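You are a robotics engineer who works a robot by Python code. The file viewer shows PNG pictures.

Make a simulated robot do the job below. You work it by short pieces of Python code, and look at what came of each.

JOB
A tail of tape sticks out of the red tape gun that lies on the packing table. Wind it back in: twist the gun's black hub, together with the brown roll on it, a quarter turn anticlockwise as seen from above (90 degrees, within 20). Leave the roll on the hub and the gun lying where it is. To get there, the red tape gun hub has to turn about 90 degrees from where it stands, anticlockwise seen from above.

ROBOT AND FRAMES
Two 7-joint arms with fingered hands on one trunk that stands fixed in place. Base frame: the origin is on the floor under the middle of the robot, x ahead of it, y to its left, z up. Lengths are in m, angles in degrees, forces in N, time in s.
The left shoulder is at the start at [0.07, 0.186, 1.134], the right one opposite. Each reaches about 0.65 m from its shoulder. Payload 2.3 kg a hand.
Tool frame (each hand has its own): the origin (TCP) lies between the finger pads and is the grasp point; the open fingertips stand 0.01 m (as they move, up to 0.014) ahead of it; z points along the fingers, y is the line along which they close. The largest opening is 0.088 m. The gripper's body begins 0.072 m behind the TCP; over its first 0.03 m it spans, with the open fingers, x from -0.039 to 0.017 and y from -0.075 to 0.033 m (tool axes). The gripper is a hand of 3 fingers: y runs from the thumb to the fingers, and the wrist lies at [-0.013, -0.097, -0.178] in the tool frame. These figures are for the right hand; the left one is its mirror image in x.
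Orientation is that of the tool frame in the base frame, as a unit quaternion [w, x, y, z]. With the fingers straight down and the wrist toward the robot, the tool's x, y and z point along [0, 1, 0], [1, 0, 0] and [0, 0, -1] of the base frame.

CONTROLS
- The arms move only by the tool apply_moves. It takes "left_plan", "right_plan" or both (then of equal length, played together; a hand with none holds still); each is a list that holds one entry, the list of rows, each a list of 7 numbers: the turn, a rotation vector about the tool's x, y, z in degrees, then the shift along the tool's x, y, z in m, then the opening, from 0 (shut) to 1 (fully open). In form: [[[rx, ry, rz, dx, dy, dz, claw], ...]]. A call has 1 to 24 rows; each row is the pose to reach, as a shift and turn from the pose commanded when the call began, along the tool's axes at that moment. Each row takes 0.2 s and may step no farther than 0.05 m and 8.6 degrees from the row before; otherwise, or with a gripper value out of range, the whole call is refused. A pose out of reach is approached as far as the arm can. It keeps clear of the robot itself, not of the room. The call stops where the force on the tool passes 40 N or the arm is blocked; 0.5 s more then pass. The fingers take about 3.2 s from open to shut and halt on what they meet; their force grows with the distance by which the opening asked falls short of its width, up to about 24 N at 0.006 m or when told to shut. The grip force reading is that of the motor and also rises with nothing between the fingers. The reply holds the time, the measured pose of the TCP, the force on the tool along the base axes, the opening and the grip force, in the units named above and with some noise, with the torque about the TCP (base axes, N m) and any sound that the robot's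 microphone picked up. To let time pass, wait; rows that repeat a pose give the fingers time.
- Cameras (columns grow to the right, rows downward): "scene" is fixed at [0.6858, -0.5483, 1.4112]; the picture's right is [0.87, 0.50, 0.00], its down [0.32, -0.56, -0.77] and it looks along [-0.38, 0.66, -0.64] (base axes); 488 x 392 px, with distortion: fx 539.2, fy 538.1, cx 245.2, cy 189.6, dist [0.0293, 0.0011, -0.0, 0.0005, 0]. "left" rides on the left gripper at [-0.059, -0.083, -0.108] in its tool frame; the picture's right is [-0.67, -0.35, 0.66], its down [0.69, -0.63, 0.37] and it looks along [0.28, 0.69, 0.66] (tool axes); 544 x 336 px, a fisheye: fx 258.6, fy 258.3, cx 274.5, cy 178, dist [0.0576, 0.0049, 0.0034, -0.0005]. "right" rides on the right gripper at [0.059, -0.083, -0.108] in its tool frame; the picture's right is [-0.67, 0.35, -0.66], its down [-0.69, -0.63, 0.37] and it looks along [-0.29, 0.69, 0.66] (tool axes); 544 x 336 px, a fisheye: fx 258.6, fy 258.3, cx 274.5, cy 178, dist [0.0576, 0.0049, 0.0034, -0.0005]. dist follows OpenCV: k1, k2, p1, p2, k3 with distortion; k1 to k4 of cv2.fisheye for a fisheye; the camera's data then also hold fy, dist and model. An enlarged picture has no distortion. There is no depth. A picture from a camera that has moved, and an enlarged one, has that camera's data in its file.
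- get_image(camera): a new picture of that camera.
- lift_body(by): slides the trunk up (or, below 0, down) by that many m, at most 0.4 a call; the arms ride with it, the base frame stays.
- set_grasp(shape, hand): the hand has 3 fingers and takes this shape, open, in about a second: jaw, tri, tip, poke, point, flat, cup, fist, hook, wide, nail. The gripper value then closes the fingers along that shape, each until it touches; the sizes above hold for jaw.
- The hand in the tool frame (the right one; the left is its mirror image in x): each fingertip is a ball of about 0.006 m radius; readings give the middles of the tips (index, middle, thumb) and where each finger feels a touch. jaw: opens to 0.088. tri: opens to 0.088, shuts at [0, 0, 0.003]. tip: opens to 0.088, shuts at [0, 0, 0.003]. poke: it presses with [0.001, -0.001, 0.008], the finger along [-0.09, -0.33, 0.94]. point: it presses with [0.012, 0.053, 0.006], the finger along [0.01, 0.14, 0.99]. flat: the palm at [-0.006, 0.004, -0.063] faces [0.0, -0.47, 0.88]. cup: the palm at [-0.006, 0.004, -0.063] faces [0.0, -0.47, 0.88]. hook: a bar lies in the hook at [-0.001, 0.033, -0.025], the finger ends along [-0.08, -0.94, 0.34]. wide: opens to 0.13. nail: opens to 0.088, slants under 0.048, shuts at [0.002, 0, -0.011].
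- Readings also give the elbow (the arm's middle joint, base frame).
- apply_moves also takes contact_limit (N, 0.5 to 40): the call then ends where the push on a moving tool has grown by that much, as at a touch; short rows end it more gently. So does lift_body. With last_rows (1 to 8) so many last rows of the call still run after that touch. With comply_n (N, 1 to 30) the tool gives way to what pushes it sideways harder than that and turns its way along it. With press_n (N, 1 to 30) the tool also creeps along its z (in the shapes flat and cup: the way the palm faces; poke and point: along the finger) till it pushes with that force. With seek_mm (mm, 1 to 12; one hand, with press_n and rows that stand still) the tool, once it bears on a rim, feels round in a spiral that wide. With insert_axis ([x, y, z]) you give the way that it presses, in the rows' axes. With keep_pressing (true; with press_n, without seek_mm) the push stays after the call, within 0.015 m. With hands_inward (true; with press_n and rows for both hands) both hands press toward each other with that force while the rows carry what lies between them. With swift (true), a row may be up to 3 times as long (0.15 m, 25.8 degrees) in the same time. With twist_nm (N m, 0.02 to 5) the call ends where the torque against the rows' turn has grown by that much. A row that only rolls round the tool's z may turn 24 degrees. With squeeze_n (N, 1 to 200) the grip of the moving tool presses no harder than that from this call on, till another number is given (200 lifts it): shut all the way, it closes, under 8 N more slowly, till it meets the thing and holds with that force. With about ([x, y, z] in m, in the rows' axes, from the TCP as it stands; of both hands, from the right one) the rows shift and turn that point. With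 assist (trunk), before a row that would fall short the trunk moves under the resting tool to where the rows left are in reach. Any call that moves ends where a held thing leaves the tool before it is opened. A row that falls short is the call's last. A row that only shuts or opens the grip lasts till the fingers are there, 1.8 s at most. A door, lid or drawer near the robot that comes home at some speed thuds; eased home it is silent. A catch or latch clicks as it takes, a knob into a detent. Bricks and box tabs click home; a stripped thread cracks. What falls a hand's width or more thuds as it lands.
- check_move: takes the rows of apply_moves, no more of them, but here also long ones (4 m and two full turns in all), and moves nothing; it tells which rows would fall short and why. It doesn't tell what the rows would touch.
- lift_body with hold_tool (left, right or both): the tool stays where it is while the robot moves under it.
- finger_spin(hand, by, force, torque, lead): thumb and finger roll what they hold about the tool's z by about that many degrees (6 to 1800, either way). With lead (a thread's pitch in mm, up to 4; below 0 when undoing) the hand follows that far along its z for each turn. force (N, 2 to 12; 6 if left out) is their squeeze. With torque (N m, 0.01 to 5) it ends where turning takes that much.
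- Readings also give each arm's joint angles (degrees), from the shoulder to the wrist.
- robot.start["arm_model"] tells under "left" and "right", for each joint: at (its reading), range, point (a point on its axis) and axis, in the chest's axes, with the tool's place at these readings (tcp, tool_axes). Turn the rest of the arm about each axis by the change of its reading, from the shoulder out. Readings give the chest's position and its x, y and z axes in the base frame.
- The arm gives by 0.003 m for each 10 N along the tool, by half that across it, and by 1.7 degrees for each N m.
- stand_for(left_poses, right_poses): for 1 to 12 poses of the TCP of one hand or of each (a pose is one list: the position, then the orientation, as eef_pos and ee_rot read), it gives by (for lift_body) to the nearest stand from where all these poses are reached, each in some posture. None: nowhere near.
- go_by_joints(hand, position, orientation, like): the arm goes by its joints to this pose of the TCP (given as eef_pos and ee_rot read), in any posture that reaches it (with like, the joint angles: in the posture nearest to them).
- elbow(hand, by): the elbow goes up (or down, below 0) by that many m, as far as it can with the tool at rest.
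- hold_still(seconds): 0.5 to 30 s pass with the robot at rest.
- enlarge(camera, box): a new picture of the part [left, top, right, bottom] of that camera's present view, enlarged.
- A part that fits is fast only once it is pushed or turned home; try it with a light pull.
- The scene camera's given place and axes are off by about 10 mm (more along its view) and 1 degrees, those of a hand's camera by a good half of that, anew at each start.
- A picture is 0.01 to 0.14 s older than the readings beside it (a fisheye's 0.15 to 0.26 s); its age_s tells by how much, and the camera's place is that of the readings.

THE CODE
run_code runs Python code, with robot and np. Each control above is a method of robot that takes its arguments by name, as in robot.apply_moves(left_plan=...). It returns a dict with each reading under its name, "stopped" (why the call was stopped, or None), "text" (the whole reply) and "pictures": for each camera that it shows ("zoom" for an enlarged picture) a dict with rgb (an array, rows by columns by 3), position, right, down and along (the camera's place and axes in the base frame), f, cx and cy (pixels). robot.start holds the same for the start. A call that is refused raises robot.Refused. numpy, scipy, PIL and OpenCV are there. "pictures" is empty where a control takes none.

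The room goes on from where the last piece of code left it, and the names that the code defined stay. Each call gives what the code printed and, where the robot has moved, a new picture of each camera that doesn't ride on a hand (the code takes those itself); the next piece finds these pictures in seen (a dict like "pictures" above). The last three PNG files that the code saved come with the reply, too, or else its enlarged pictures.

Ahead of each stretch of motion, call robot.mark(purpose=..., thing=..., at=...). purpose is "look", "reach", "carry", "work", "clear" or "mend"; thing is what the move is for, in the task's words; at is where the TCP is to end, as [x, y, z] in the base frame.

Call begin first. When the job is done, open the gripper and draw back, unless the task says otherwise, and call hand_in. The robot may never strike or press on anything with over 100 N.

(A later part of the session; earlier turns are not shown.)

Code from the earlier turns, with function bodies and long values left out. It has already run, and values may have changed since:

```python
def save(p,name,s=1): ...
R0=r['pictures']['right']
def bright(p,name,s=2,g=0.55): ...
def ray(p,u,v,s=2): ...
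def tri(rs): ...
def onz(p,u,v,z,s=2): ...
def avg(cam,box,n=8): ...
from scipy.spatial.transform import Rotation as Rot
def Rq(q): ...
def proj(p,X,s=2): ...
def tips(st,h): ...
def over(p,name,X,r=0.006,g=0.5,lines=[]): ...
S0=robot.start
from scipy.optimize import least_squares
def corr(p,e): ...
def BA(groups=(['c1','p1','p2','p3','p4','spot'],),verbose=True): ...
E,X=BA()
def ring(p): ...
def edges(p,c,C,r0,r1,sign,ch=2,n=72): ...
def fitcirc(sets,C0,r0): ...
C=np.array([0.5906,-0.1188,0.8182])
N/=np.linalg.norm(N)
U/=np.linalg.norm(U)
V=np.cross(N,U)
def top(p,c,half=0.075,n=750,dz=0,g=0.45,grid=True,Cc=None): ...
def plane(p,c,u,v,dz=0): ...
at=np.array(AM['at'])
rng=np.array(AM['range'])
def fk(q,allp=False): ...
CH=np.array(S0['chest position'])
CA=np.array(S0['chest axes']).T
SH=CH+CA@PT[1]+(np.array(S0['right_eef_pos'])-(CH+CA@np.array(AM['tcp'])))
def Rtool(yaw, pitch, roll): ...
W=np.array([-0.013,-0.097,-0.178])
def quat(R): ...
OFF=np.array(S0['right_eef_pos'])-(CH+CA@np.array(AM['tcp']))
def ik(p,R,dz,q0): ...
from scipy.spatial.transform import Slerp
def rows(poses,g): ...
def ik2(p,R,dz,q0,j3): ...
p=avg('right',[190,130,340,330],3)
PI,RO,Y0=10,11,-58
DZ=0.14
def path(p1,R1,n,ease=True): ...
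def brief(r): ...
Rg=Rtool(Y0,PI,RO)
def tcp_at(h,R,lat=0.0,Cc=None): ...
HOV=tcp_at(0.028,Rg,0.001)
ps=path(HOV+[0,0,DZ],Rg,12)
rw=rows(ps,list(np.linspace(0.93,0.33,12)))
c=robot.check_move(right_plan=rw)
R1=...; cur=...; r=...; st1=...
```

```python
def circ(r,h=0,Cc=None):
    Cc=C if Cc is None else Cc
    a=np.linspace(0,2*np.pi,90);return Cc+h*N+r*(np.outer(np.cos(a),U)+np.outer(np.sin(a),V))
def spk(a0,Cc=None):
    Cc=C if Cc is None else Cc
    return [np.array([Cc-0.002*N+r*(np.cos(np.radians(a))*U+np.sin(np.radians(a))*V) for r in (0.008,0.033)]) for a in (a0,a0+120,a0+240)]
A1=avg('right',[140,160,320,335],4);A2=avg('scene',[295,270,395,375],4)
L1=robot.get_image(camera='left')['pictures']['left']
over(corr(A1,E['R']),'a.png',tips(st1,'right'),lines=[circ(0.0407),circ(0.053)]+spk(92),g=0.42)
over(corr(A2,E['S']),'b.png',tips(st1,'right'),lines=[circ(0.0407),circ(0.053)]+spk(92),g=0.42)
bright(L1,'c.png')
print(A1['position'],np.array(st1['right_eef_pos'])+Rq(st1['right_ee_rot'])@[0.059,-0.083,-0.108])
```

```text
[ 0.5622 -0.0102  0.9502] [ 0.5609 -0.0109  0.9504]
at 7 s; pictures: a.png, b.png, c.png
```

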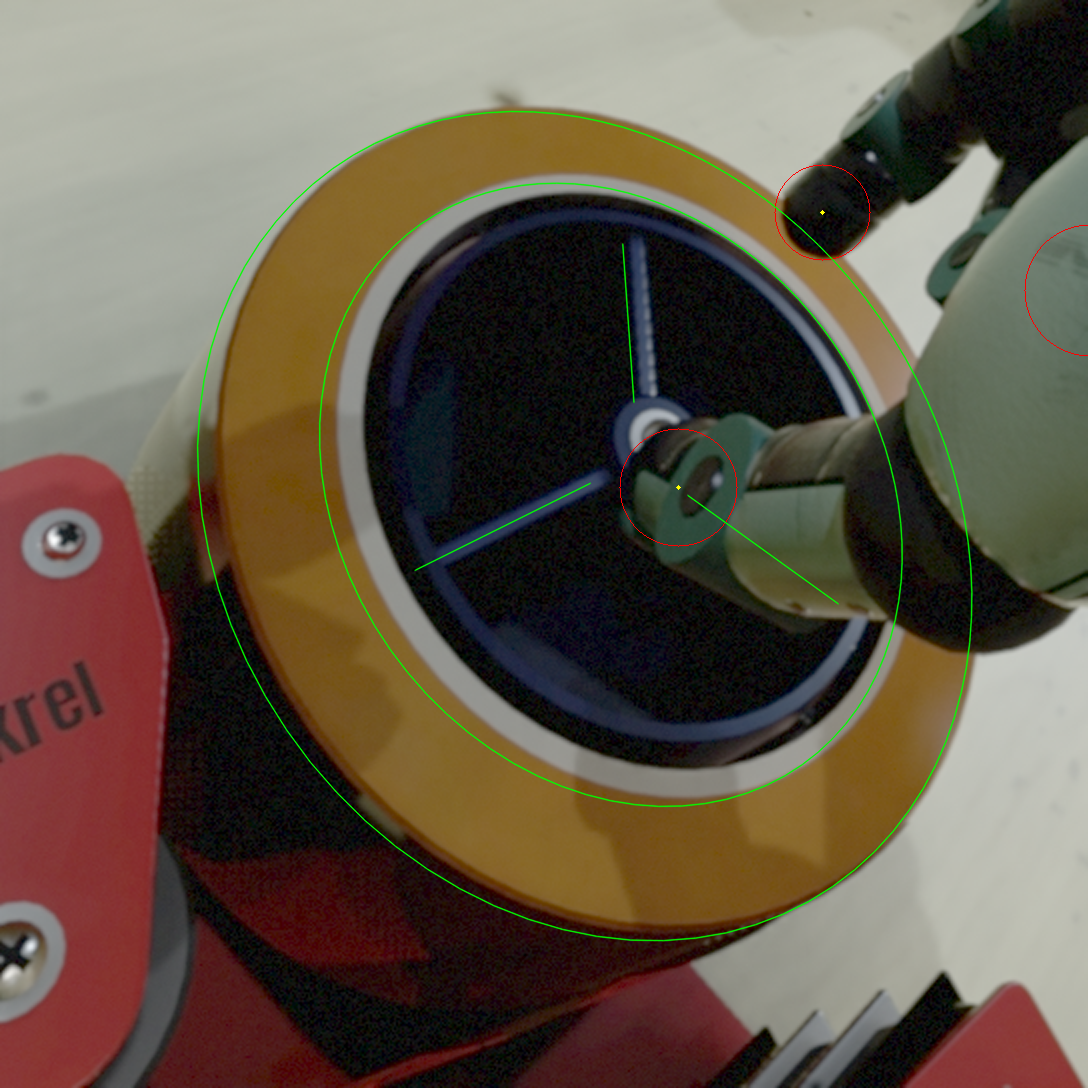

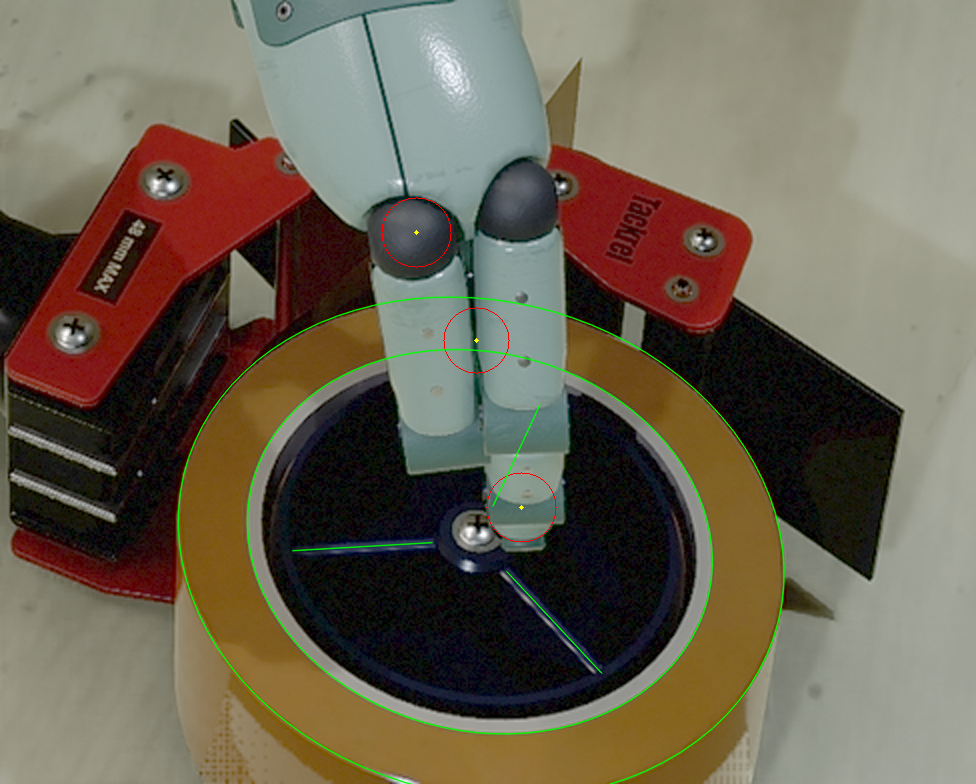

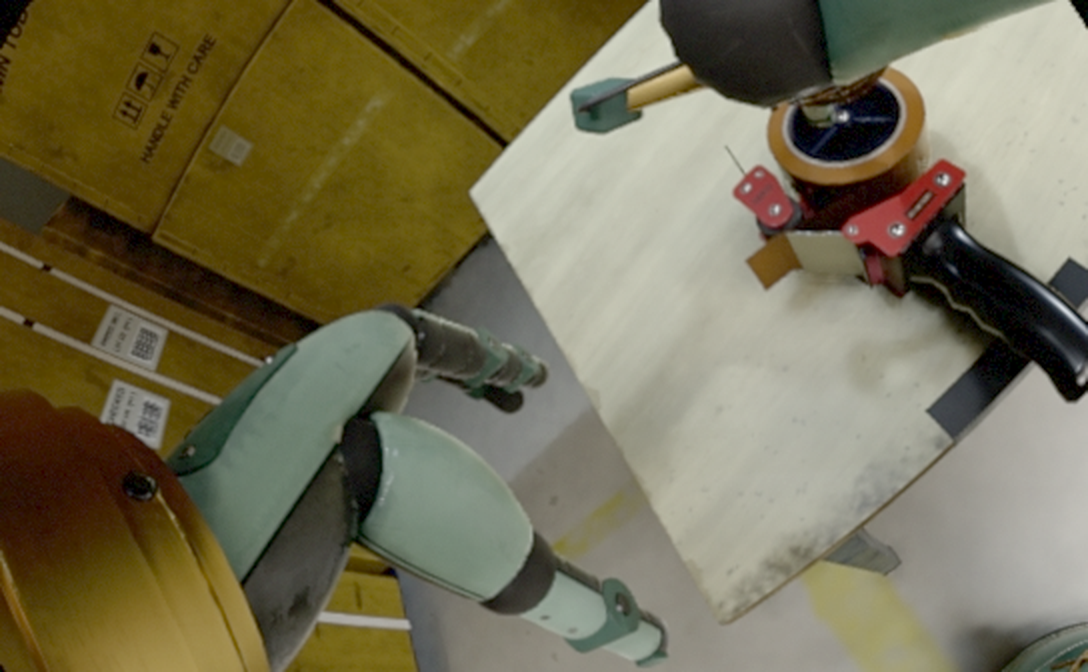

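```python
# camera mount (nominal, as reported) in the tool frame, from the start
Rt0=Rq(S0['right_ee_rot']);Bc=lambda p:np.stack([p['right'],p['down'],p['along']],1)
MR=Rt0.T@Bc(R0);Mp=Rt0.T@(R0['position']-np.array(S0['right_eef_pos']));print(Mp)
def tool_from_cam(p):
    R=Rot.from_matrix(Bc(p)@MR.T).as_matrix();return p['position']-R@Mp,R
for p in (R1,A1,robot.get_image(camera='right')['pictures']['right']):
    t,R=tool_from_cam(p);print(p['position'],t,np.degrees(Rot.from_matrix(Rg.T@R).as_rotvec()))
def fitc(sets,C0,r0):
    def res(x):
        r=[]
        for q,uv in sets:
            for u in uv:
                o,d=ray(q,*u,1);P=o+d*((x[:3]-o)@N)/(d@N);r.append(np.linalg.norm(P-x[:3])-r0)
        return np.array(r)/0.0002
    s=least_squares(res,C0,loss='soft_l1',x_scale=0.01);s=least_squares(res,s.x,loss='cauchy',x_scale=0.01);return s.x,np.median(np.abs(s.fun))*0.2
A1=avg('right',[140,160,320,335],4)
C1=C+[-0.0015,-0.001,0]
for i in range(2):
    C1,e=fitc([edges(A1,'R',C1,0.038,0.045,-1)],C1,0.0407);print(C1,e)
over(corr(A1,E['R']),'a.png',[],lines=[circ(0.0407,0,C1),circ(0.053,0,C1)]+spk(92,C1),g=0.42)
```

```text
[ 0.0606 -0.0829 -0.1076]
[ 0.5622 -0.0102  0.9502] [ 0.5889 -0.1173  0.8506] [ 0.0065 -0.2691 -0.098 ]
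[ 0.5622 -0.0102  0.9502] [ 0.5889 -0.1173  0.8506] [ 0.0065 -0.2691 -0.098 ]
[ 0.5622 -0.0102  0.9502] [ 0.5889 -0.1173  0.8506] [ 0.0065 -0.2691 -0.098 ]
[ 0.5904 -0.1202  0.8198] 0.05382640078453044
[ 0.5904 -0.1201  0.82  ] 0.062090864098227755
at 7 s; pictures: a.png
```

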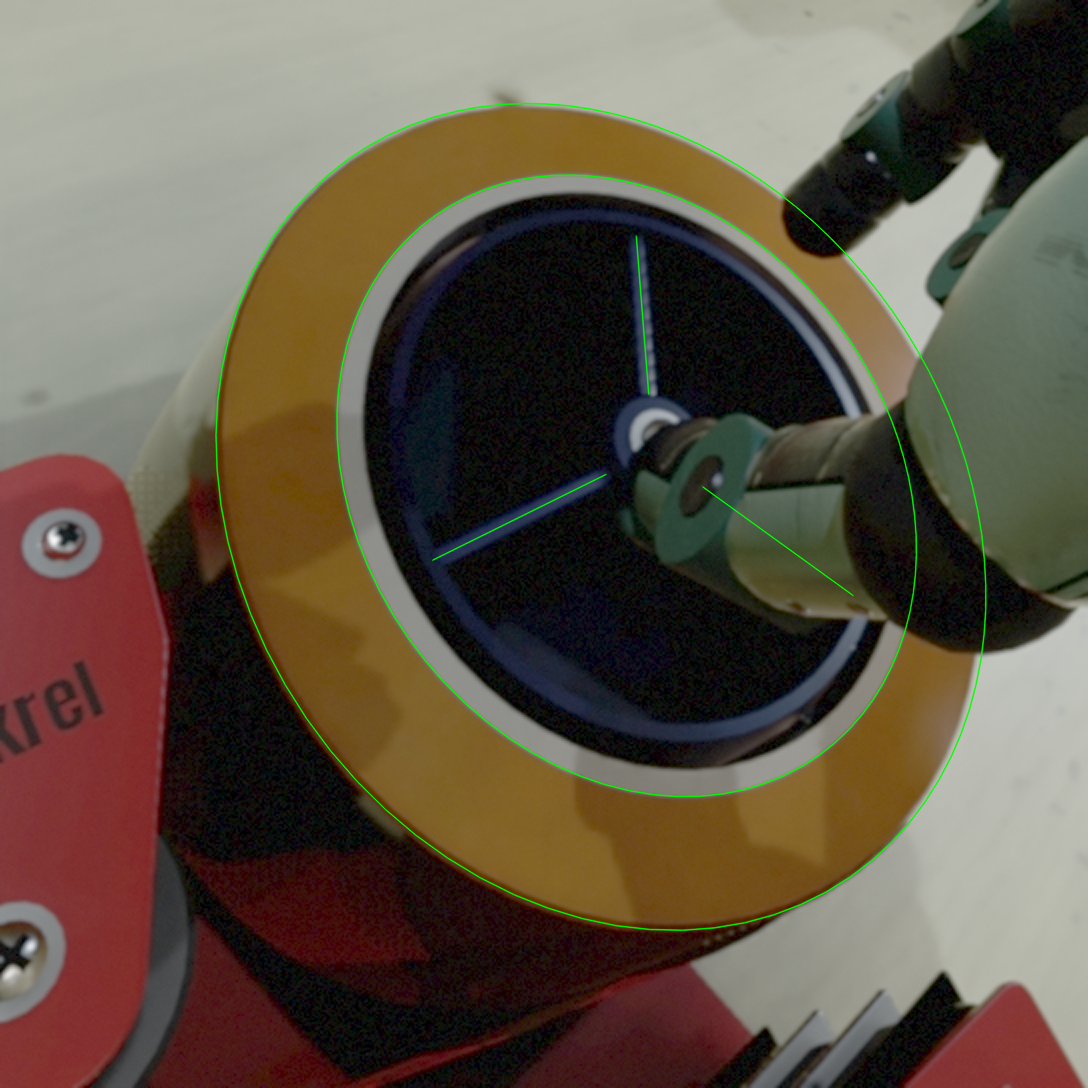

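```python
C_S=C.copy()
cur={'p':np.array([0.5889,-0.1173,0.8506]),'R':Rg}
G=tcp_at(-0.0075,Rg,0.001,C1)
ps=[(tcp_at(h,Rg,0.001,C1),Rg) for h in (0.022,0.017,0.012,0.007,0.003,-0.001,-0.0045,-0.0075)]
robot.mark(purpose='reach',thing='black hub of the red tape gun',at=[float(v) for v in G])
r=robot.apply_moves(right_plan=rows(ps,0.33),contact_limit=3);brief(r);st2=r
def rel(P,Cc=None):
    P=np.atleast_2d(P)-(C1 if Cc is None else Cc);return np.c_[np.hypot(P@U,P@V)*1000,np.degrees(np.arctan2(P@V,P@U)),P@N*1000].round(1)
print(G,rel(tips(r,'right')))
A3=avg('right',[140,120,330,310],4);A4=avg('scene',[295,270,395,375],4)
print(tool_from_cam(A3)[0])
over(corr(A3,E['R']),'a.png',tips(r,'right'),lines=[circ(0.0407,0,C1)],g=0.4)
over(corr(A4,E['S']),'b.png',[],lines=[circ(0.0407)]+spk(92),g=0.42)
```

```text
stopped: stopped in row 5 (right hand): the force on the tool changed by as much as was asked; the commanded pose now lies on the row's line, as far along as the tool got
t: 8.6
right_eef_pos: [0.5899, -0.1205, 0.8338]
right_ee_rot: [0.065, 0.947, 0.279, 0.144]
right_wrist_force: [-0.2, -0.1, 2.7]
right_ft_torque: [0.05, 0.03, 0.0]
right_grip_width: 0.0286
right_finger_force: 0.1
right_shape: tip
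right_fingertips: [[0.0001, 0.0201, 0.0033], [-0.0066, -0.0028, -0.04], [0.0002, -0.0214, 0.0032]]
right_touch: [-, -, [-0.0049, -0.0216, 0.0099]]
right_joint angles: [110.0, -16.6, 12.6, 43.3, 115.9, 57.4, -66.3]
right_elbow: [0.282, -0.1161, 1.0466]
right joints allow a turn about the tool's z of: [0.0, -120.0]
trunk travel left (down, up): [-0.552, 0.288]
chest position: [0.0042, 0.0008, 0.9946]
stopped in row 5 (right hand): the force on the tool changed by as much as was asked; the commanded pose now lies on the row's line, as far along as the tool got
[ 0.5891 -0.1205  0.8154] [[ 20.9 -55.8  14.1]
 [ 16.5 179.6  50.7]
 [ 20.  119.4   7. ]]
[ 0.5876 -0.1214  0.8325]
at 9 s; pictures: scene, a.png, b.png
```

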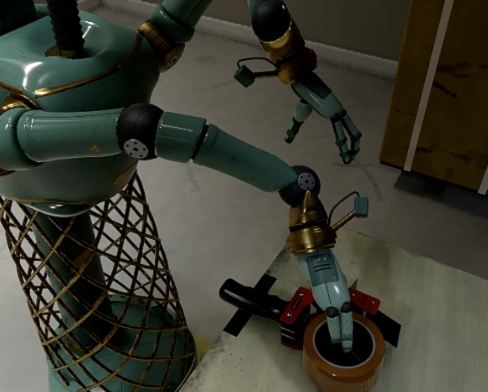

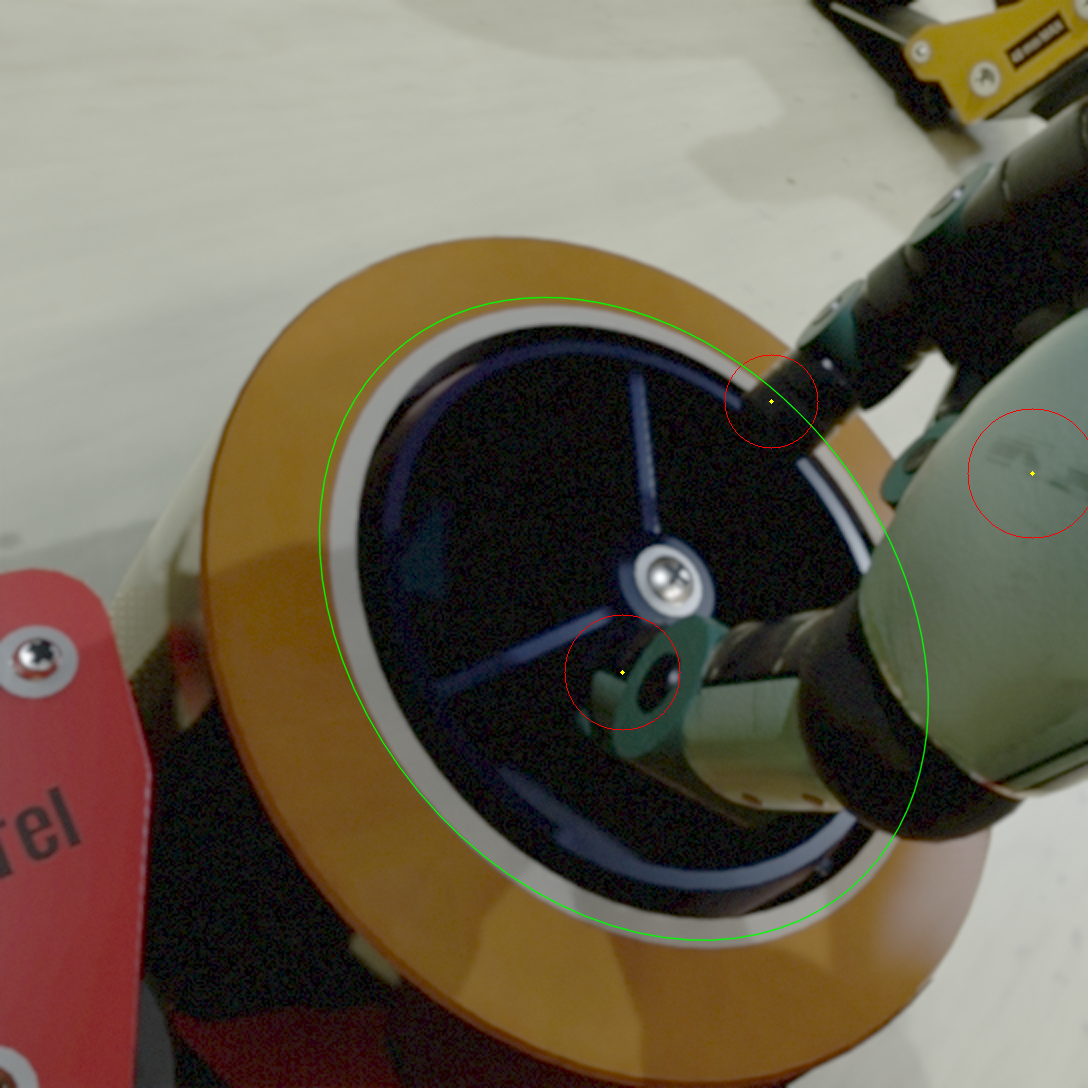

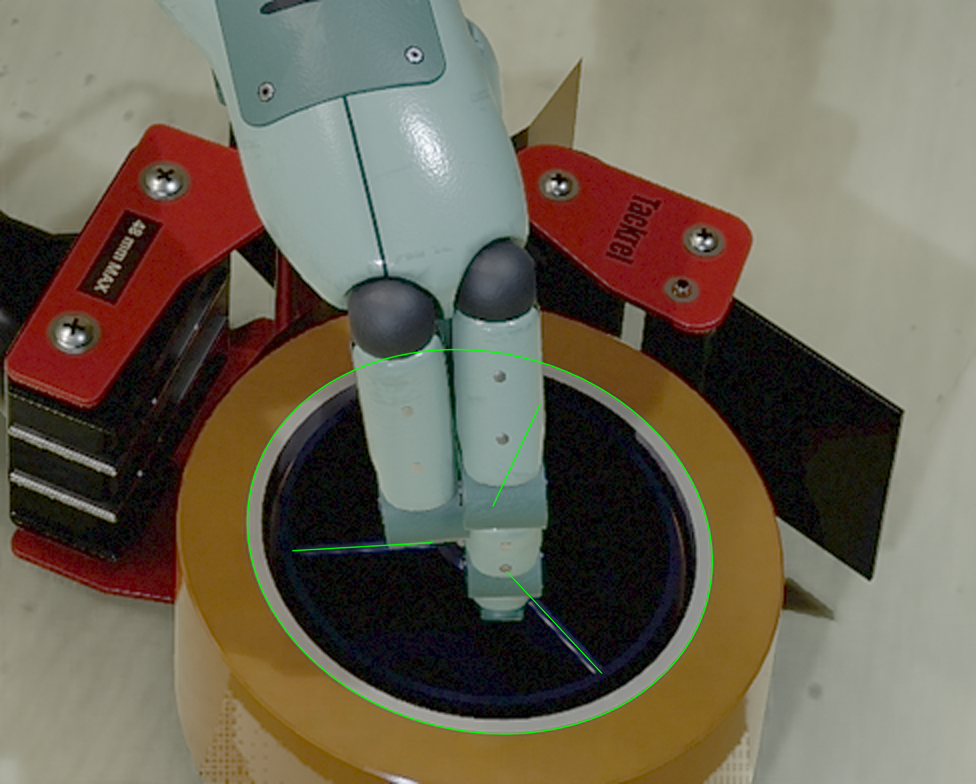

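```python
def hub_in_tool(p,C0):
    Cc=C0.copy()
    for i in range(3): Cc,e=fitc([edges(p,'R',Cc,0.038,0.045,-1)],Cc,0.0407)
    t,R=tool_from_cam(p);return R.T@(Cc-t),R.T@N,Cc,e
ht,nt,Cc,e=hub_in_tool(A3,C1+[-0.001,0,0]);print(ht,nt,Cc,e)
R2=Rq(st2['right_ee_rot']);p2=np.array(st2['right_eef_pos'])
print('hub by readings',p2+R2@ht,' earlier',np.array(st1['right_eef_pos'])+Rq(st1['right_ee_rot'])@hub_in_tool(A1,C1)[0])
print(st2['right_touch'])
tch=np.array([-0.0049,-0.0216,0.0099]);print('touch height over roll top',(tch-ht)@nt, rel(p2+R2@tch,p2+R2@ht))
for y in (-55,-50,-45,-40,-30,30,35,40,45,50):
    print(y,[(ro,round(float(np.linalg.norm((C1+0.009*N+Rtool(y,0,ro)@W-SH)[:2])),3)) for ro in ((0,4,8,12) if y<0 else (0,-4,-8,-12))])
```

```text
[-0.0015 -0.002   0.0135] [ 0.1843  0.1726 -0.9676] [ 0.5895 -0.1211  0.819 ] 0.09152397861508094
hub by readings [ 0.5918 -0.1202  0.8203]  earlier [ 0.5907 -0.1199  0.8202]
[None, None, [-0.0049, -0.0216, 0.0099]]
touch height over roll top -0.0005662535165359822 [[ 20.2 133.5  -0.6]]
-55 [(0, 0.46), (4, 0.449), (8, 0.437), (12, 0.426)]
-50 [(0, 0.453), (4, 0.442), (8, 0.43), (12, 0.42)]
-45 [(0, 0.446), (4, 0.435), (8, 0.424), (12, 0.414)]
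-40 [(0, 0.439), (4, 0.429), (8, 0.419), (12, 0.41)]
-30 [(0, 0.428), (4, 0.419), (8, 0.411), (12, 0.403)]
30 [(0, 0.428), (-4, 0.422), (-8, 0.416), (-12, 0.411)]
35 [(0, 0.433), (-4, 0.426), (-8, 0.42), (-12, 0.413)]
40 [(0, 0.439), (-4, 0.431), (-8, 0.424), (-12, 0.416)]
45 [(0, 0.446), (-4, 0.437), (-8, 0.428), (-12, 0.42)]
50 [(0, 0.453), (-4, 0.443), (-8, 0.434), (-12, 0.425)]
at 9 s; pictures: none, as the robot has not moved
```

```python
C2=np.array([0.5907,-0.1203,0.8198])
cur={'p':C2-Rg@ht,'R':Rg};print(cur['p'])
PV=np.array([0,-0.0005,0.0092])
def pose(y,ro,h,pi=0):
    R=Rtool(y,pi,ro);return (C2+h*N-R@PV,R)
for ya,ra,rb in ((-48,9,-8),(-52,11,-6),(-58,13,-4),(-48,9,-12),(-58,13,-8)):
    ps=[pose(ya,ra,0.004)]+[pose(ya+90*t,ra+(rb-ra)*t,-0.002) for t in np.arange(0,14)/12]+[pose(ya+95,rb,0.04)]
    c=robot.check_move(right_plan=rows(ps,0.64));print(ya,ra,rb,c['text'].split('\n')[0])
    for j3 in (0,12):
        q=np.array(st2['right_joint angles'])
        for p,R in ps[1:-1:3]:
            q,e=ik2(p,R,-0.14,q,j3);print('  ',j3,q.round(0),round(e,2))
```

```text
[ 0.5887 -0.1206  0.8333]
-48 9 -8 right hand would fall short: row 12, 13, 14, 15, 16 (row 12: joint 7 at its end (1 is at the shoulder); short by 0.0 m and 3.0 degrees; another posture of the arm reaches the last pose; with assist the robot looks for a place from which the rows are in reach)
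   0 [112. -16.   0.  44. 145.  45. -91.] 0.0
   0 [ 116.  -13.    0.   52.  152.   31. -119.] 0.0
   0 [ 117.   -7.    3.   54.  164.   24. -156.] 0.13
   0 [ 115.    6.   24.   56.  141.   23. -172.] 3.07
   0 [ 113.   17.   39.   67.  108.   19. -172.] 13.18
   12 [112. -12.  12.  44. 129.  48. -86.] 0.0
   12 [ 116.   -7.   12.   52.  133.   34. -110.] 0.0
   12 [ 117.   -3.   12.   54.  147.   26. -146.] 0.0
   12 [ 114.    7.   27.   55.  138.   25. -172.] 2.17
   12 [ 112.   18.   43.   66.  105.   22. -172.] 12.62
-52 11 -6 right hand would fall short: row 13, 14, 15, 16 (row 13: joint 7 at its end (1 is at the shoulder); short by 0.001 m and 7.0 degrees; another posture of the arm reaches the last pose; with assist the robot looks for a place from which the rows are in reach)
   0 [113. -17.   0.  45. 144.  45. -86.] 0.0
   0 [ 117.  -13.   -0.   54.  150.   31. -113.] 0.0
   0 [ 117.   -8.    2.   55.  164.   23. -151.] 0.09
   0 [ 115.    4.   21.   55.  148.   23. -172.] 2.36
   0 [ 113.   17.   40.   64.  111.   22. -172.] 11.53
   12 [112. -12.  12.  45. 128.  49. -81.] 0.0
   12 [ 116.   -7.   12.   54.  131.   35. -104.] 0.0
   12 [ 117.   -3.   12.   55.  144.   25. -140.] 0.0
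   12 [ 114.    5.   23.   54.  145.   25. -172.] 1.43
   12 [ 111.   18.   44.   64.  108.   24. -172.] 11.28
-58 13 -4 right hand would fall short: row 14, 15, 16 (row 14: joint 7 at its end (1 is at the shoulder); short by 0.0 m and 9.0 degrees; another posture of the arm reaches the last pose; with assist the robot looks for a place from which the rows are in reach)
   0 [112. -17.   0.  43. 143.  49. -79.] 0.0
   0 [ 117.  -14.    0.   54.  147.   32. -104.] 0.0
   0 [ 118.  -10.    0.   56.  164.   23. -143.] 0.0
   0 [ 116.    0.   13.   54.  160.   23. -172.] 1.31
   0 [ 112.   15.   39.   61.  118.   24. -172.] 8.88
   12 [111. -13.  12.  43. 128.  52. -74.] 0.0
   12 [116.  -8.  12.  54. 129.  37. -95.] 0.0
   12 [ 117.   -4.   12.   56.  140.   26. -129.] 0.0
   12 [ 116.    1.   16.   53.  158.   24. -172.] 0.36
   12 [ 111.   16.   43.   60.  115.   26. -172.] 8.41
-48 9 -12 right hand would fall short: row 13, 14, 15, 16 (row 13: joint 7 at its end (1 is at the shoulder); short by 0.0 m and 7.0 degrees; another posture of the arm reaches the last pose; with assist the robot looks for a place from which the rows are in reach)
   0 [112. -16.   0.  44. 145.  45. -91.] 0.0
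   0 [ 116.  -13.    0.   51.  152.   32. -119.] 0.0
   0 [ 117.   -9.    2.   53.  164.   25. -155.] 0.06
   0 [ 116.    2.   20.   56.  143.   22. -172.] 2.31
   0 [ 115.   14.   35.   67.  109.   17. -172.] 10.5
   12 [112. -12.  12.  44. 129.  48. -86.] 0.0
   12 [ 115.   -8.   12.   51.  133.   36. -111.] 0.0
   12 [ 116.   -4.   12.   53.  144.   27. -144.] 0.0
   12 [ 115.    4.   23.   55.  140.   24. -172.] 1.39
   12 [ 114.   16.   39.   66.  106.   20. -172.] 9.88
-58 13 -8 right hand would fall short: row 14, 15, 16 (row 14: joint 7 at its end (1 is at the shoulder); short by 0.0 m and 7.0 degrees; another posture of the arm reaches the last pose; with assist the robot looks for a place from which the rows are in reach)
   0 [112. -17.   0.  43. 143.  49. -79.] 0.0
   0 [ 116.  -14.    0.   52.  148.   34. -104.] 0.0
   0 [ 117.  -11.   -0.   54.  161.   25. -141.] 0.0
   0 [ 117.   -3.    9.   54.  162.   23. -172.] 0.89
   0 [ 114.   12.   34.   62.  120.   22. -172.] 6.69
   12 [111. -13.  12.  43. 128.  52. -74.] 0.0
   12 [115.  -9.  12.  52. 129.  38. -97.] 0.0
   12 [ 117.   -5.   12.   54.  139.   29. -128.] 0.0
   12 [ 116.   -2.   12.   53.  159.   24. -171.] 0.0
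   12 [ 113.   13.   38.   61.  117.   24. -172.] 6.11
at 9 s; pictures: scene
```

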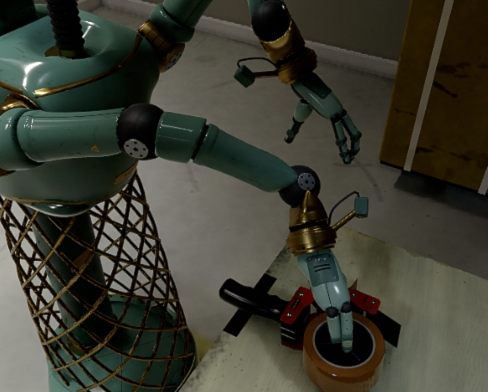

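```python
for ya,ra,rb in ((-66,16,0),(-70,19,0),(-70,19,10),(-74,21,0),(-74,21,8),(-74,21,15),(-78,23,5),(-78,23,12),(-78,23,20),(-80,25,25)):
    ps=[pose(ya,ra,0.004)]+[pose(ya+90*t,ra+(rb-ra)*t,-0.002) for t in np.arange(0,14)/12]+[pose(ya+92,rb,0.04)]
    c=robot.check_move(right_plan=rows(ps,0.64));print(ya,ra,rb,c['text'].split('\n')[0][:140])
    print('   d',[round(float(np.linalg.norm((p+R@W-SH)[:2])),3) for p,R in ps[1:-1:3]])
    for j3 in (20,):
        q=np.array(st2['right_joint angles']);o=[]
        for p,R in ps[1:-1:3]:
            q,e=ik2(p,R,-0.14,q,j3);o.append((q.round(0),round(e,2)))
        print('  ',o[0],o[-1])
```

```text
-66 16 0 right hand would fall short: row 14, 15, 16 (row 14: joint 7 at its end (1 is at the shoulder); short by 0.0 m and 3.0 degrees; another post
   d [0.428, 0.412, 0.407, 0.412, 0.423]
   (array([109., -12.,  20.,  41., 118.,  59., -63.]), np.float64(0.0)) (array([ 110.,   15.,   43.,   55.,  123.,   29., -172.]), np.float64(5.03))
-70 19 0 right hand would fall short: row 15, 16 (row 15: joint 7 at its end (1 is at the shoulder); short by 0.001 m and 7.0 degrees; another postur
   d [0.426, 0.41, 0.406, 0.41, 0.42]
   (array([109., -12.,  20.,  43., 116.,  59., -56.]), np.float64(0.0)) (array([ 111.,   12.,   36.,   54.,  131.,   28., -172.]), np.float64(2.93))
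-70 19 10 right hand would fall short: row 14, 15, 16 (row 14: joint 7 at its end (1 is at the shoulder); short by 0.0 m and 6.0 degrees; another post
   d [0.426, 0.403, 0.397, 0.408, 0.431]
   (array([109., -12.,  20.,  43., 116.,  59., -56.]), np.float64(0.0)) (array([ 106.,   19.,   50.,   53.,  125.,   31., -172.]), np.float64(6.94))
-74 21 0 every row is in reach
   d [0.427, 0.41, 0.405, 0.409, 0.417]
   (array([109., -13.,  20.,  42., 115.,  61., -51.]), np.float64(0.0)) (array([ 113.,    8.,   29.,   53.,  140.,   27., -172.]), np.float64(1.34))
-74 21 8 right hand would fall short: row 15, 16 (row 15: joint 7 at its end (1 is at the shoulder); short by 0.0 m and 7.0 degrees; another posture 
   d [0.427, 0.404, 0.398, 0.406, 0.424]
   (array([109., -13.,  20.,  42., 115.,  61., -51.]), np.float64(0.0)) (array([ 109.,   16.,   41.,   52.,  134.,   29., -172.]), np.float64(3.72))
-74 21 15 right hand would fall short: row 14, 15, 16 (row 14: joint 7 at its end (1 is at the shoulder); short by 0.001 m and 3.0 degrees; another po
   d [0.427, 0.4, 0.392, 0.403, 0.431]
   (array([109., -13.,  20.,  42., 115.,  61., -51.]), np.float64(0.0)) (array([ 105.,   21.,   50.,   52.,  130.,   31., -172.]), np.float64(6.3))
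-78 23 5 every row is in reach
   d [0.428, 0.407, 0.4, 0.405, 0.418]
   (array([108., -14.,  20.,  41., 114.,  63., -46.]), np.float64(0.0)) (array([ 112.,   10.,   29.,   52.,  146.,   27., -172.]), np.float64(1.2))
-78 23 12 right hand would fall short: row 15 (row 15: joint 7 at its end (1 is at the shoulder); short by 0.0 m and 6.0 degrees; another posture of t
   d [0.428, 0.402, 0.393, 0.401, 0.423]
   (array([108., -14.,  20.,  41., 114.,  63., -46.]), np.float64(0.0)) (array([ 109.,   16.,   39.,   52.,  140.,   28., -172.]), np.float64(2.99))
-78 23 20 right hand would fall short: row 15, 16 (row 15: joint 7 at its end (1 is at the shoulder); short by 0.001 m and 9.0 degrees; another postur
   d [0.428, 0.397, 0.385, 0.398, 0.429]
   (array([108., -14.,  20.,  41., 114.,  63., -46.]), np.float64(0.0)) (array([ 104.,   22.,   50.,   51.,  136.,   30., -172.]), np.float64(5.58))
-80 25 25 right hand would fall short: row 15, 16 (row 15: joint 7 at its end (1 is at the shoulder); short by 0.001 m and 9.0 degrees; another postur
   d [0.427, 0.391, 0.379, 0.393, 0.43]
   (array([108., -14.,  20.,  42., 113.,  63., -41.]), np.float64(0.0)) (array([ 103.,   24.,   53.,   51.,  137.,   29., -172.]), np.float64(6.07))
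at 9 s; pictures: scene
```

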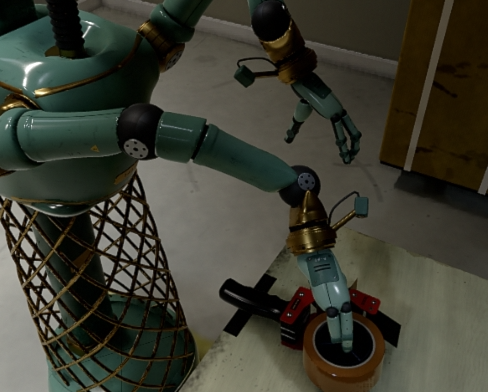

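```python
for ya,ra,rb in ((-62,14,-14),(-66,16,-10),(-70,18,-6),(-70,18,-10),(-72,19,-4),(-72,19,-8),(-74,20,-5)):
    ps=[pose(ya,ra,0.004)]+[pose(ya+90*t,ra+(rb-ra)*t,-0.002) for t in np.arange(0,16)/12]
    c=robot.check_move(right_plan=rows(ps,0.64));print(ya,ra,rb,c['text'].split('\n')[0][:140])
    print('   d',[round(float(np.linalg.norm((p+R@W-SH)[:2])),3) for p,R in ps[1:-1:3]])
    q=np.array(st2['right_joint angles']);o=[]
    for p,R in ps[1:14:3]:
        q,e=ik2(p,R,-0.14,q,20);o.append((q.round(0),round(e,2)))
    print('  ',o[0],o[-1])
```

```text
-62 14 -14 right hand would fall short: row 16, 17 (row 16: joint 7 at its end (1 is at the shoulder); short by 0.0 m and 10.0 degrees; another posture
   d [0.428, 0.421, 0.418, 0.414, 0.408]
   (array([109., -11.,  20.,  41., 119.,  58., -69.]), np.float64(0.0)) (array([ 116.,    5.,   27.,   59.,  127.,   22., -172.]), np.float64(1.08))
-66 16 -10 right hand would fall short: row 16, 17 (row 16: joint 7 at its end (1 is at the shoulder); short by 0.002 m and 8.0 degrees; another postur
   d [0.428, 0.418, 0.415, 0.414, 0.412]
   (array([109., -12.,  20.,  41., 118.,  59., -63.]), np.float64(0.0)) (array([ 115.,    6.,   27.,   56.,  131.,   24., -172.]), np.float64(1.15))
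-70 18 -6 right hand would fall short: row 16, 17 (row 16: joint 7 at its end (1 is at the shoulder); short by 0.001 m and 8.0 degrees; another postur
   d [0.429, 0.416, 0.412, 0.413, 0.415]
   (array([108., -12.,  20.,  40., 117.,  60., -58.]), np.float64(0.0)) (array([ 114.,    6.,   27.,   54.,  136.,   26., -172.]), np.float64(1.06))
-70 18 -10 right hand would fall short: row 16, 17 (row 16: joint 7 at its end (1 is at the shoulder); short by 0.0 m and 3.0 degrees; another posture 
   d [0.429, 0.419, 0.416, 0.415, 0.412]
   (array([108., -12.,  20.,  40., 117.,  60., -58.]), np.float64(0.0)) (array([ 116.,    2.,   21.,   55.,  140.,   24., -172.]), np.float64(0.09))
-72 19 -4 right hand would fall short: row 16, 17 (row 16: joint 7 at its end (1 is at the shoulder); short by 0.001 m and 8.0 degrees; another postur
   d [0.429, 0.415, 0.41, 0.412, 0.416]
   (array([108., -13.,  20.,  40., 117.,  61., -56.]), np.float64(0.0)) (array([ 114.,    6.,   27.,   53.,  139.,   26., -172.]), np.float64(0.97))
-72 19 -8 right hand would fall short: row 16, 17 (row 16: joint 7 at its end (1 is at the shoulder); short by 0.002 m and 3.0 degrees; another postur
   d [0.429, 0.417, 0.414, 0.414, 0.413]
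   (array([108., -13.,  20.,  40., 117.,  61., -56.]), np.float64(0.0)) (array([ 115.,    2.,   20.,   54.,  143.,   25., -172.]), np.float64(0.06))
-74 20 -5 right hand would fall short: row 16, 17 (row 16: joint 7 at its end (1 is at the shoulder); short by 0.001 m and 4.0 degrees; another postur
   d [0.43, 0.415, 0.411, 0.412, 0.414]
   (array([107., -13.,  20.,  39., 116.,  62., -53.]), np.float64(0.0)) (array([ 115.,    3.,   22.,   53.,  145.,   25., -172.]), np.float64(0.2))
at 9 s; pictures: scene
```

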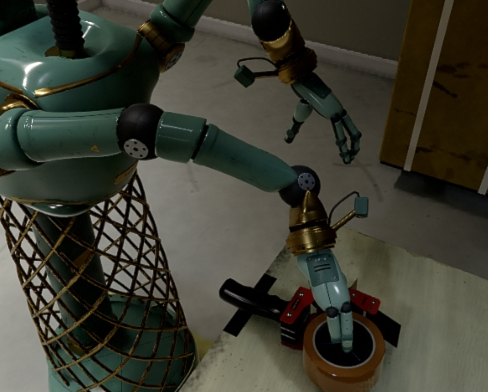

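```python
YA,RA,RB=-68,17,-7
G2=0.635
ts=[0.1,0.3,0.55,0.8,1,1];hs=[0.0075,0.008,0.0075,0.006,0.005,0.004]
ps=[pose(-58+(YA+58)*t,11+(RA-11)*t,h,10*(1-t)) for t,h in zip(ts,hs)]
robot.mark(purpose='reach',thing='rim of the black hub',at=[float(v) for v in pose(YA,RA,0)[0]])
r=robot.apply_moves(right_plan=rows(ps,[0.33,0.41,0.49,0.57,G2,G2]));brief(r)
if not r['stopped']:
    cur={'p':ps[-1][0],'R':ps[-1][1]};print(cur['p'],quat(cur['R']))
    A5=avg('right',[140,100,340,310],3)
    ht,nt,Cc,e=hub_in_tool(A5,C2);print(ht,Cc,e,'tcp by hub',C2-cur['R']@ht)
    print(rel(tips(r,'right'),C2))
    pm=C2-cur['R']@ht
    if np.linalg.norm(pm-cur['p'])<0.004:
        cur['p']=pm
        ps=[pose(YA,RA,h) for h in (0.002,0.0005,-0.001,-0.0025,-0.004)]
        r=robot.apply_moves(right_plan=rows(ps,G2),contact_limit=4);brief(r);st3=r
        print(rel(tips(r,'right'),C2))
        A6=avg('right',[140,100,340,310],4);A7=avg('scene',[295,270,395,375],4)
        ht,nt,Cc,e=hub_in_tool(A6,C2);print(ht,Cc,e,'tcp by hub',C2-cur['R']@ht)
        for t in r.get('right_touch',[]):
            if t is not None: print('touch',rel(cur['R']@(np.array(t)-ht),np.zeros(3)))
        bright(A6,'a.png',2,0.42);over(corr(A7,E['S']),'b.png',[],lines=[circ(0.0407)]+spk(92),g=0.42)
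```

```text
stopped: None
t: 10.3
right_eef_pos: [0.5857, -0.1234, 0.8326]
right_ee_rot: [-0.024, 0.966, 0.187, 0.175]
right_wrist_force: [-0.7, 1.3, -0.2]
right_ft_torque: [0.02, 0.0, -0.07]
right_grip_width: 0.0566
right_finger_force: 0.0
right_shape: tip
right_fingertips: [[-0.0003, 0.0344, 0.0031], [-0.0066, -0.0028, -0.04], [0.0003, -0.0345, 0.0029]]
right_joint angles: [110.8, -12.5, 16.8, 42.9, 121.0, 58.0, -60.6]
right_elbow: [0.2844, -0.1318, 1.054]
right joints allow a turn about the tool's z of: [0.0, -40.0]
trunk travel left (down, up): [-0.552, 0.288]
chest position: [0.005, 0.0006, 0.9946]
[ 0.5876 -0.1218  0.8324] [-0.023509929998327798, 0.9660278400158842, 0.18935754477517988, 0.17430208186488977]
[-0.0004 -0.0006  0.0127] [ 0.5914 -0.1203  0.8204] 0.04556091825210634 tcp by hub [ 0.5871 -0.1222  0.8319]
[[  36.   -75.3   10. ]
 [  23.2 -161.9   49.4]
 [  33.4  118.5   10.4]]
stopped: stopped in row 5 (right hand): the force on the tool changed by as much as was asked; the commanded pose now lies on the row's line, as far along as the tool got
t: 11.8
right_eef_pos: [0.5888, -0.1216, 0.8305]
right_ee_rot: [-0.023, 0.966, 0.187, 0.175]
right_wrist_force: [0.2, 0.2, 1.7]
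right_ft_torque: [-0.07, 0.0, 0.02]
right_grip_width: 0.0571
right_finger_force: 0.0
right_shape: tip
right_fingertips: [[-0.0003, 0.0344, 0.0031], [-0.0066, -0.0028, -0.04], [0.0003, -0.0345, 0.0029]]
right_touch: [[-0.0038, 0.0368, 0.009], -, -]
right_joint angles: [109.6, -12.7, 16.7, 41.3, 120.7, 58.3, -61.0]
right_elbow: [0.2856, -0.1296, 1.0464]
right joints allow a turn about the tool's z of: [0.0, -40.0]
trunk travel left (down, up): [-0.552, 0.288]
chest position: [0.0044, 0.0005, 0.9945]
stopped in row 5 (right hand): the force on the tool changed by as much as was asked; the commanded pose now lies on the row's line, as far along as the tool got
[[  35.1  -69.9    7.8]
 [  19.8 -164.4   47.1]
 [  33.8  112.6    8.1]]
[-0.0006 -0.0004  0.0096] [ 0.5894 -0.1203  0.8197] 0.05522704648377661 tcp by hub [ 0.5882 -0.1215  0.829 ]
touch [[ 37.3 -72.9  -0.4]]
at 12 s; pictures: scene, a.png, b.png
```

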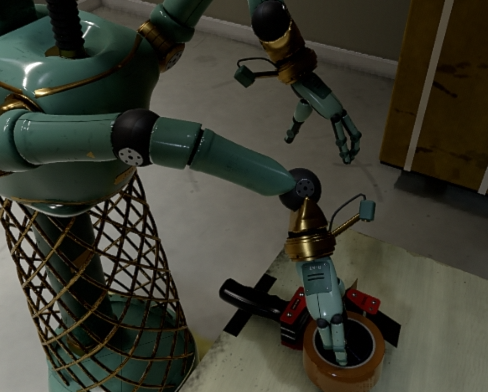

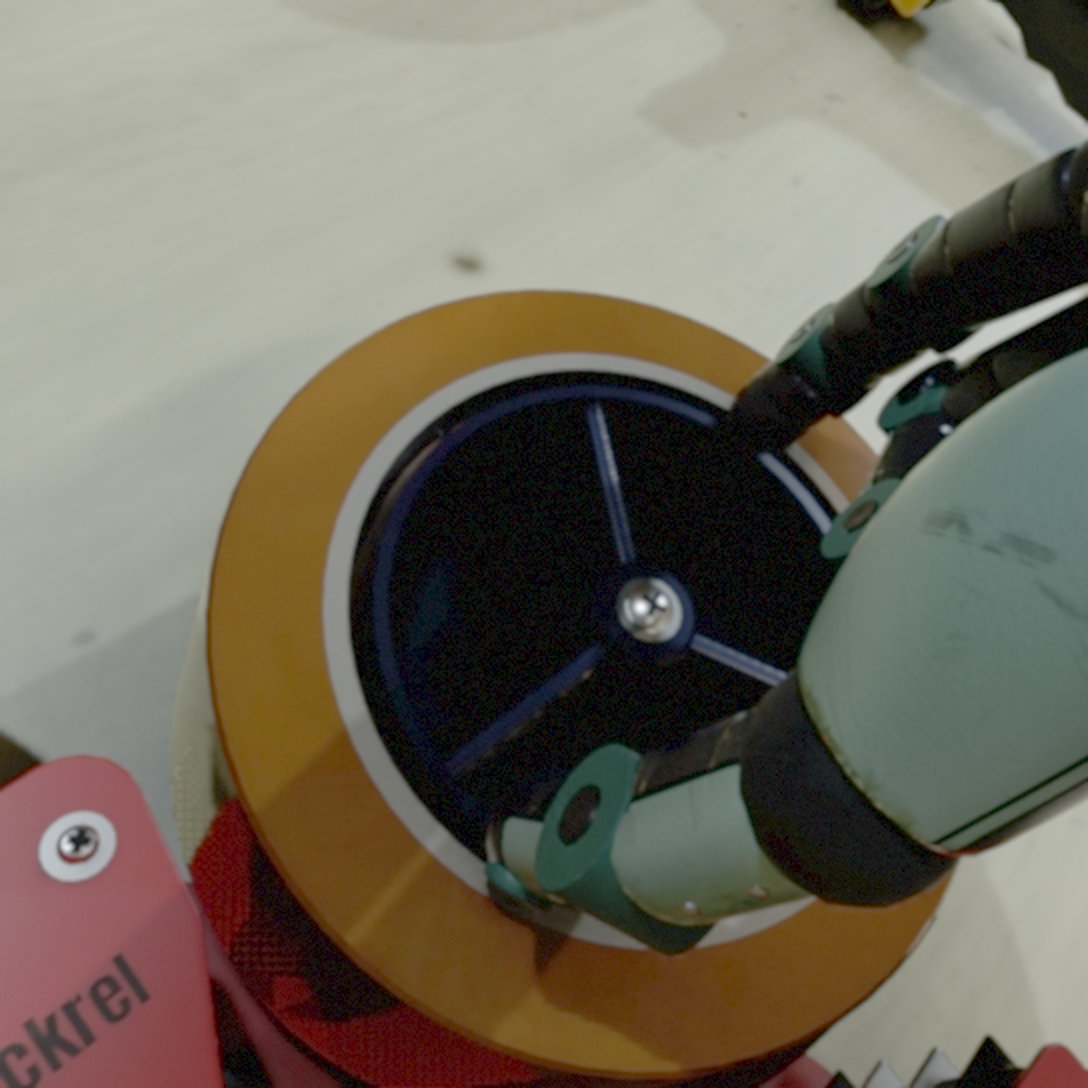

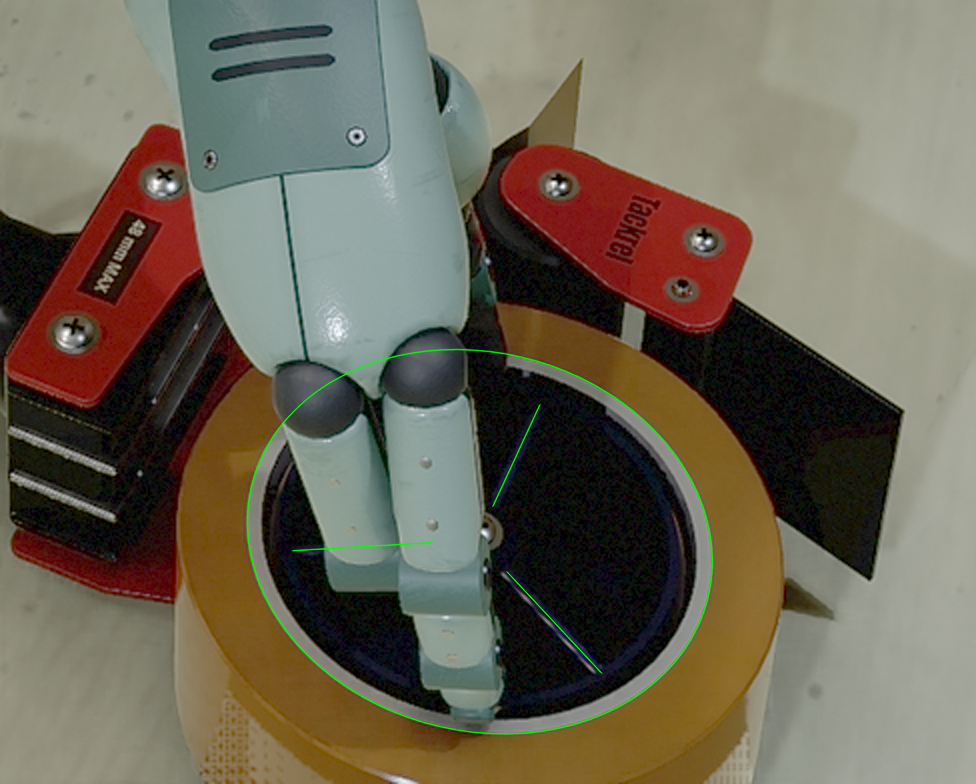

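```python
def tw(a): return pose(YA+a,RA+(RB-RA)*a/90,0)
p,R=tw(0);cur={'p':p,'R':R}
robot.mark(purpose='work',thing='black hub with the brown roll',at=[float(v) for v in tw(90)[0]])
r=robot.apply_moves(right_plan=rows([tw(0),tw(0)],G2),press_n=8);brief(r)
def look(r,a):
    global A6,A7,ht
    A6=avg('right',[140,100,340,310],4);A7=avg('scene',[295,270,395,375],4)
    ht,nt,Cc,e=hub_in_tool(A6,C2);print('hub in tool',ht,Cc,e)
    for t in r.get('right_touch',[]):
        if t is not None: print('touch',rel(cur['R']@(np.array(t)-ht),np.zeros(3)))
    over(corr(A6,E['R']),'a.png',[],lines=[circ(0.0407,0,Cc)]+spk(92+a,Cc),g=0.42);over(corr(A7,E['S']),'b.png',[],lines=[circ(0.0407)]+spk(92+a),g=0.42)
ang=0
tc=r.get('right_touch',[None]*3)
if tc[0] is not None and tc[2] is not None and not r['stopped']:
    ps=[tw(a) for a in (4,9,14.5,20)]
    r=robot.apply_moves(right_plan=rows(ps,G2),press_n=8);brief(r);cur={'p':ps[-1][0],'R':ps[-1][1]};ang=20
look(r,ang)
```

```text
stopped: None
t: 12.4
right_eef_pos: [0.5886, -0.1212, 0.8301]
right_ee_rot: [-0.02, 0.966, 0.188, 0.176]
right_wrist_force: [-1.0, -1.2, 5.4]
right_mean force: [-0.45, -0.72, 3.59]
right_ft_torque: [-0.15, -0.05, -0.04]
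right_grip_width: 0.0568
right_finger_force: 0.1
right_shape: tip
right_fingertips: [[0.0005, 0.0349, 0.0028], [-0.0066, -0.0028, -0.04], [0.0003, -0.0345, 0.0029]]
right_touch: [[-0.0036, 0.0376, 0.0078], -, [-0.0007, -0.0387, 0.0096]]
right_joint angles: [108.8, -12.9, 16.7, 40.1, 120.6, 58.6, -61.2]
right_elbow: [0.2874, -0.1285, 1.0458]
right joints allow a turn about the tool's z of: [0.0, -40.0]
trunk travel left (down, up): [-0.552, 0.288]
chest position: [0.0034, 0.0011, 0.9944]
stopped: None
t: 13.7
right_eef_pos: [0.59, -0.1204, 0.8275]
right_ee_rot: [-0.026, 0.926, 0.355, 0.124]
right_wrist_force: [-2.0, -0.7, 6.8]
right_ft_torque: [-0.04, -0.07, -0.02]
right_grip_width: 0.0547
right_finger_force: 1.3
right_shape: tip
right_fingertips: [[-0.0003, 0.0315, 0.004], [-0.007, -0.003, -0.0447], [0.0013, -0.0335, 0.0035]]
right_touch: [[0.0003, 0.0329, 0.0087], -, [-0.0023, -0.0345, 0.0094]]
right_joint angles: [113.1, -6.7, 20.3, 49.8, 116.2, 47.3, -78.2]
right_elbow: [0.287, -0.15, 1.0626]
right joints allow a turn about the tool's z of: [10.0, -50.0]
trunk travel left (down, up): [-0.552, 0.288]
chest position: [0.0031, 0.0009, 0.9943]
hub in tool [-0.0001 -0.0003  0.0085] [ 0.5892 -0.1203  0.8193] 0.04826540784634223
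touch [[ 33.2 -47.2  -0.1]]
touch [[ 34.3 135.3  -1.3]]
at 14 s; pictures: scene, a.png, b.png
```

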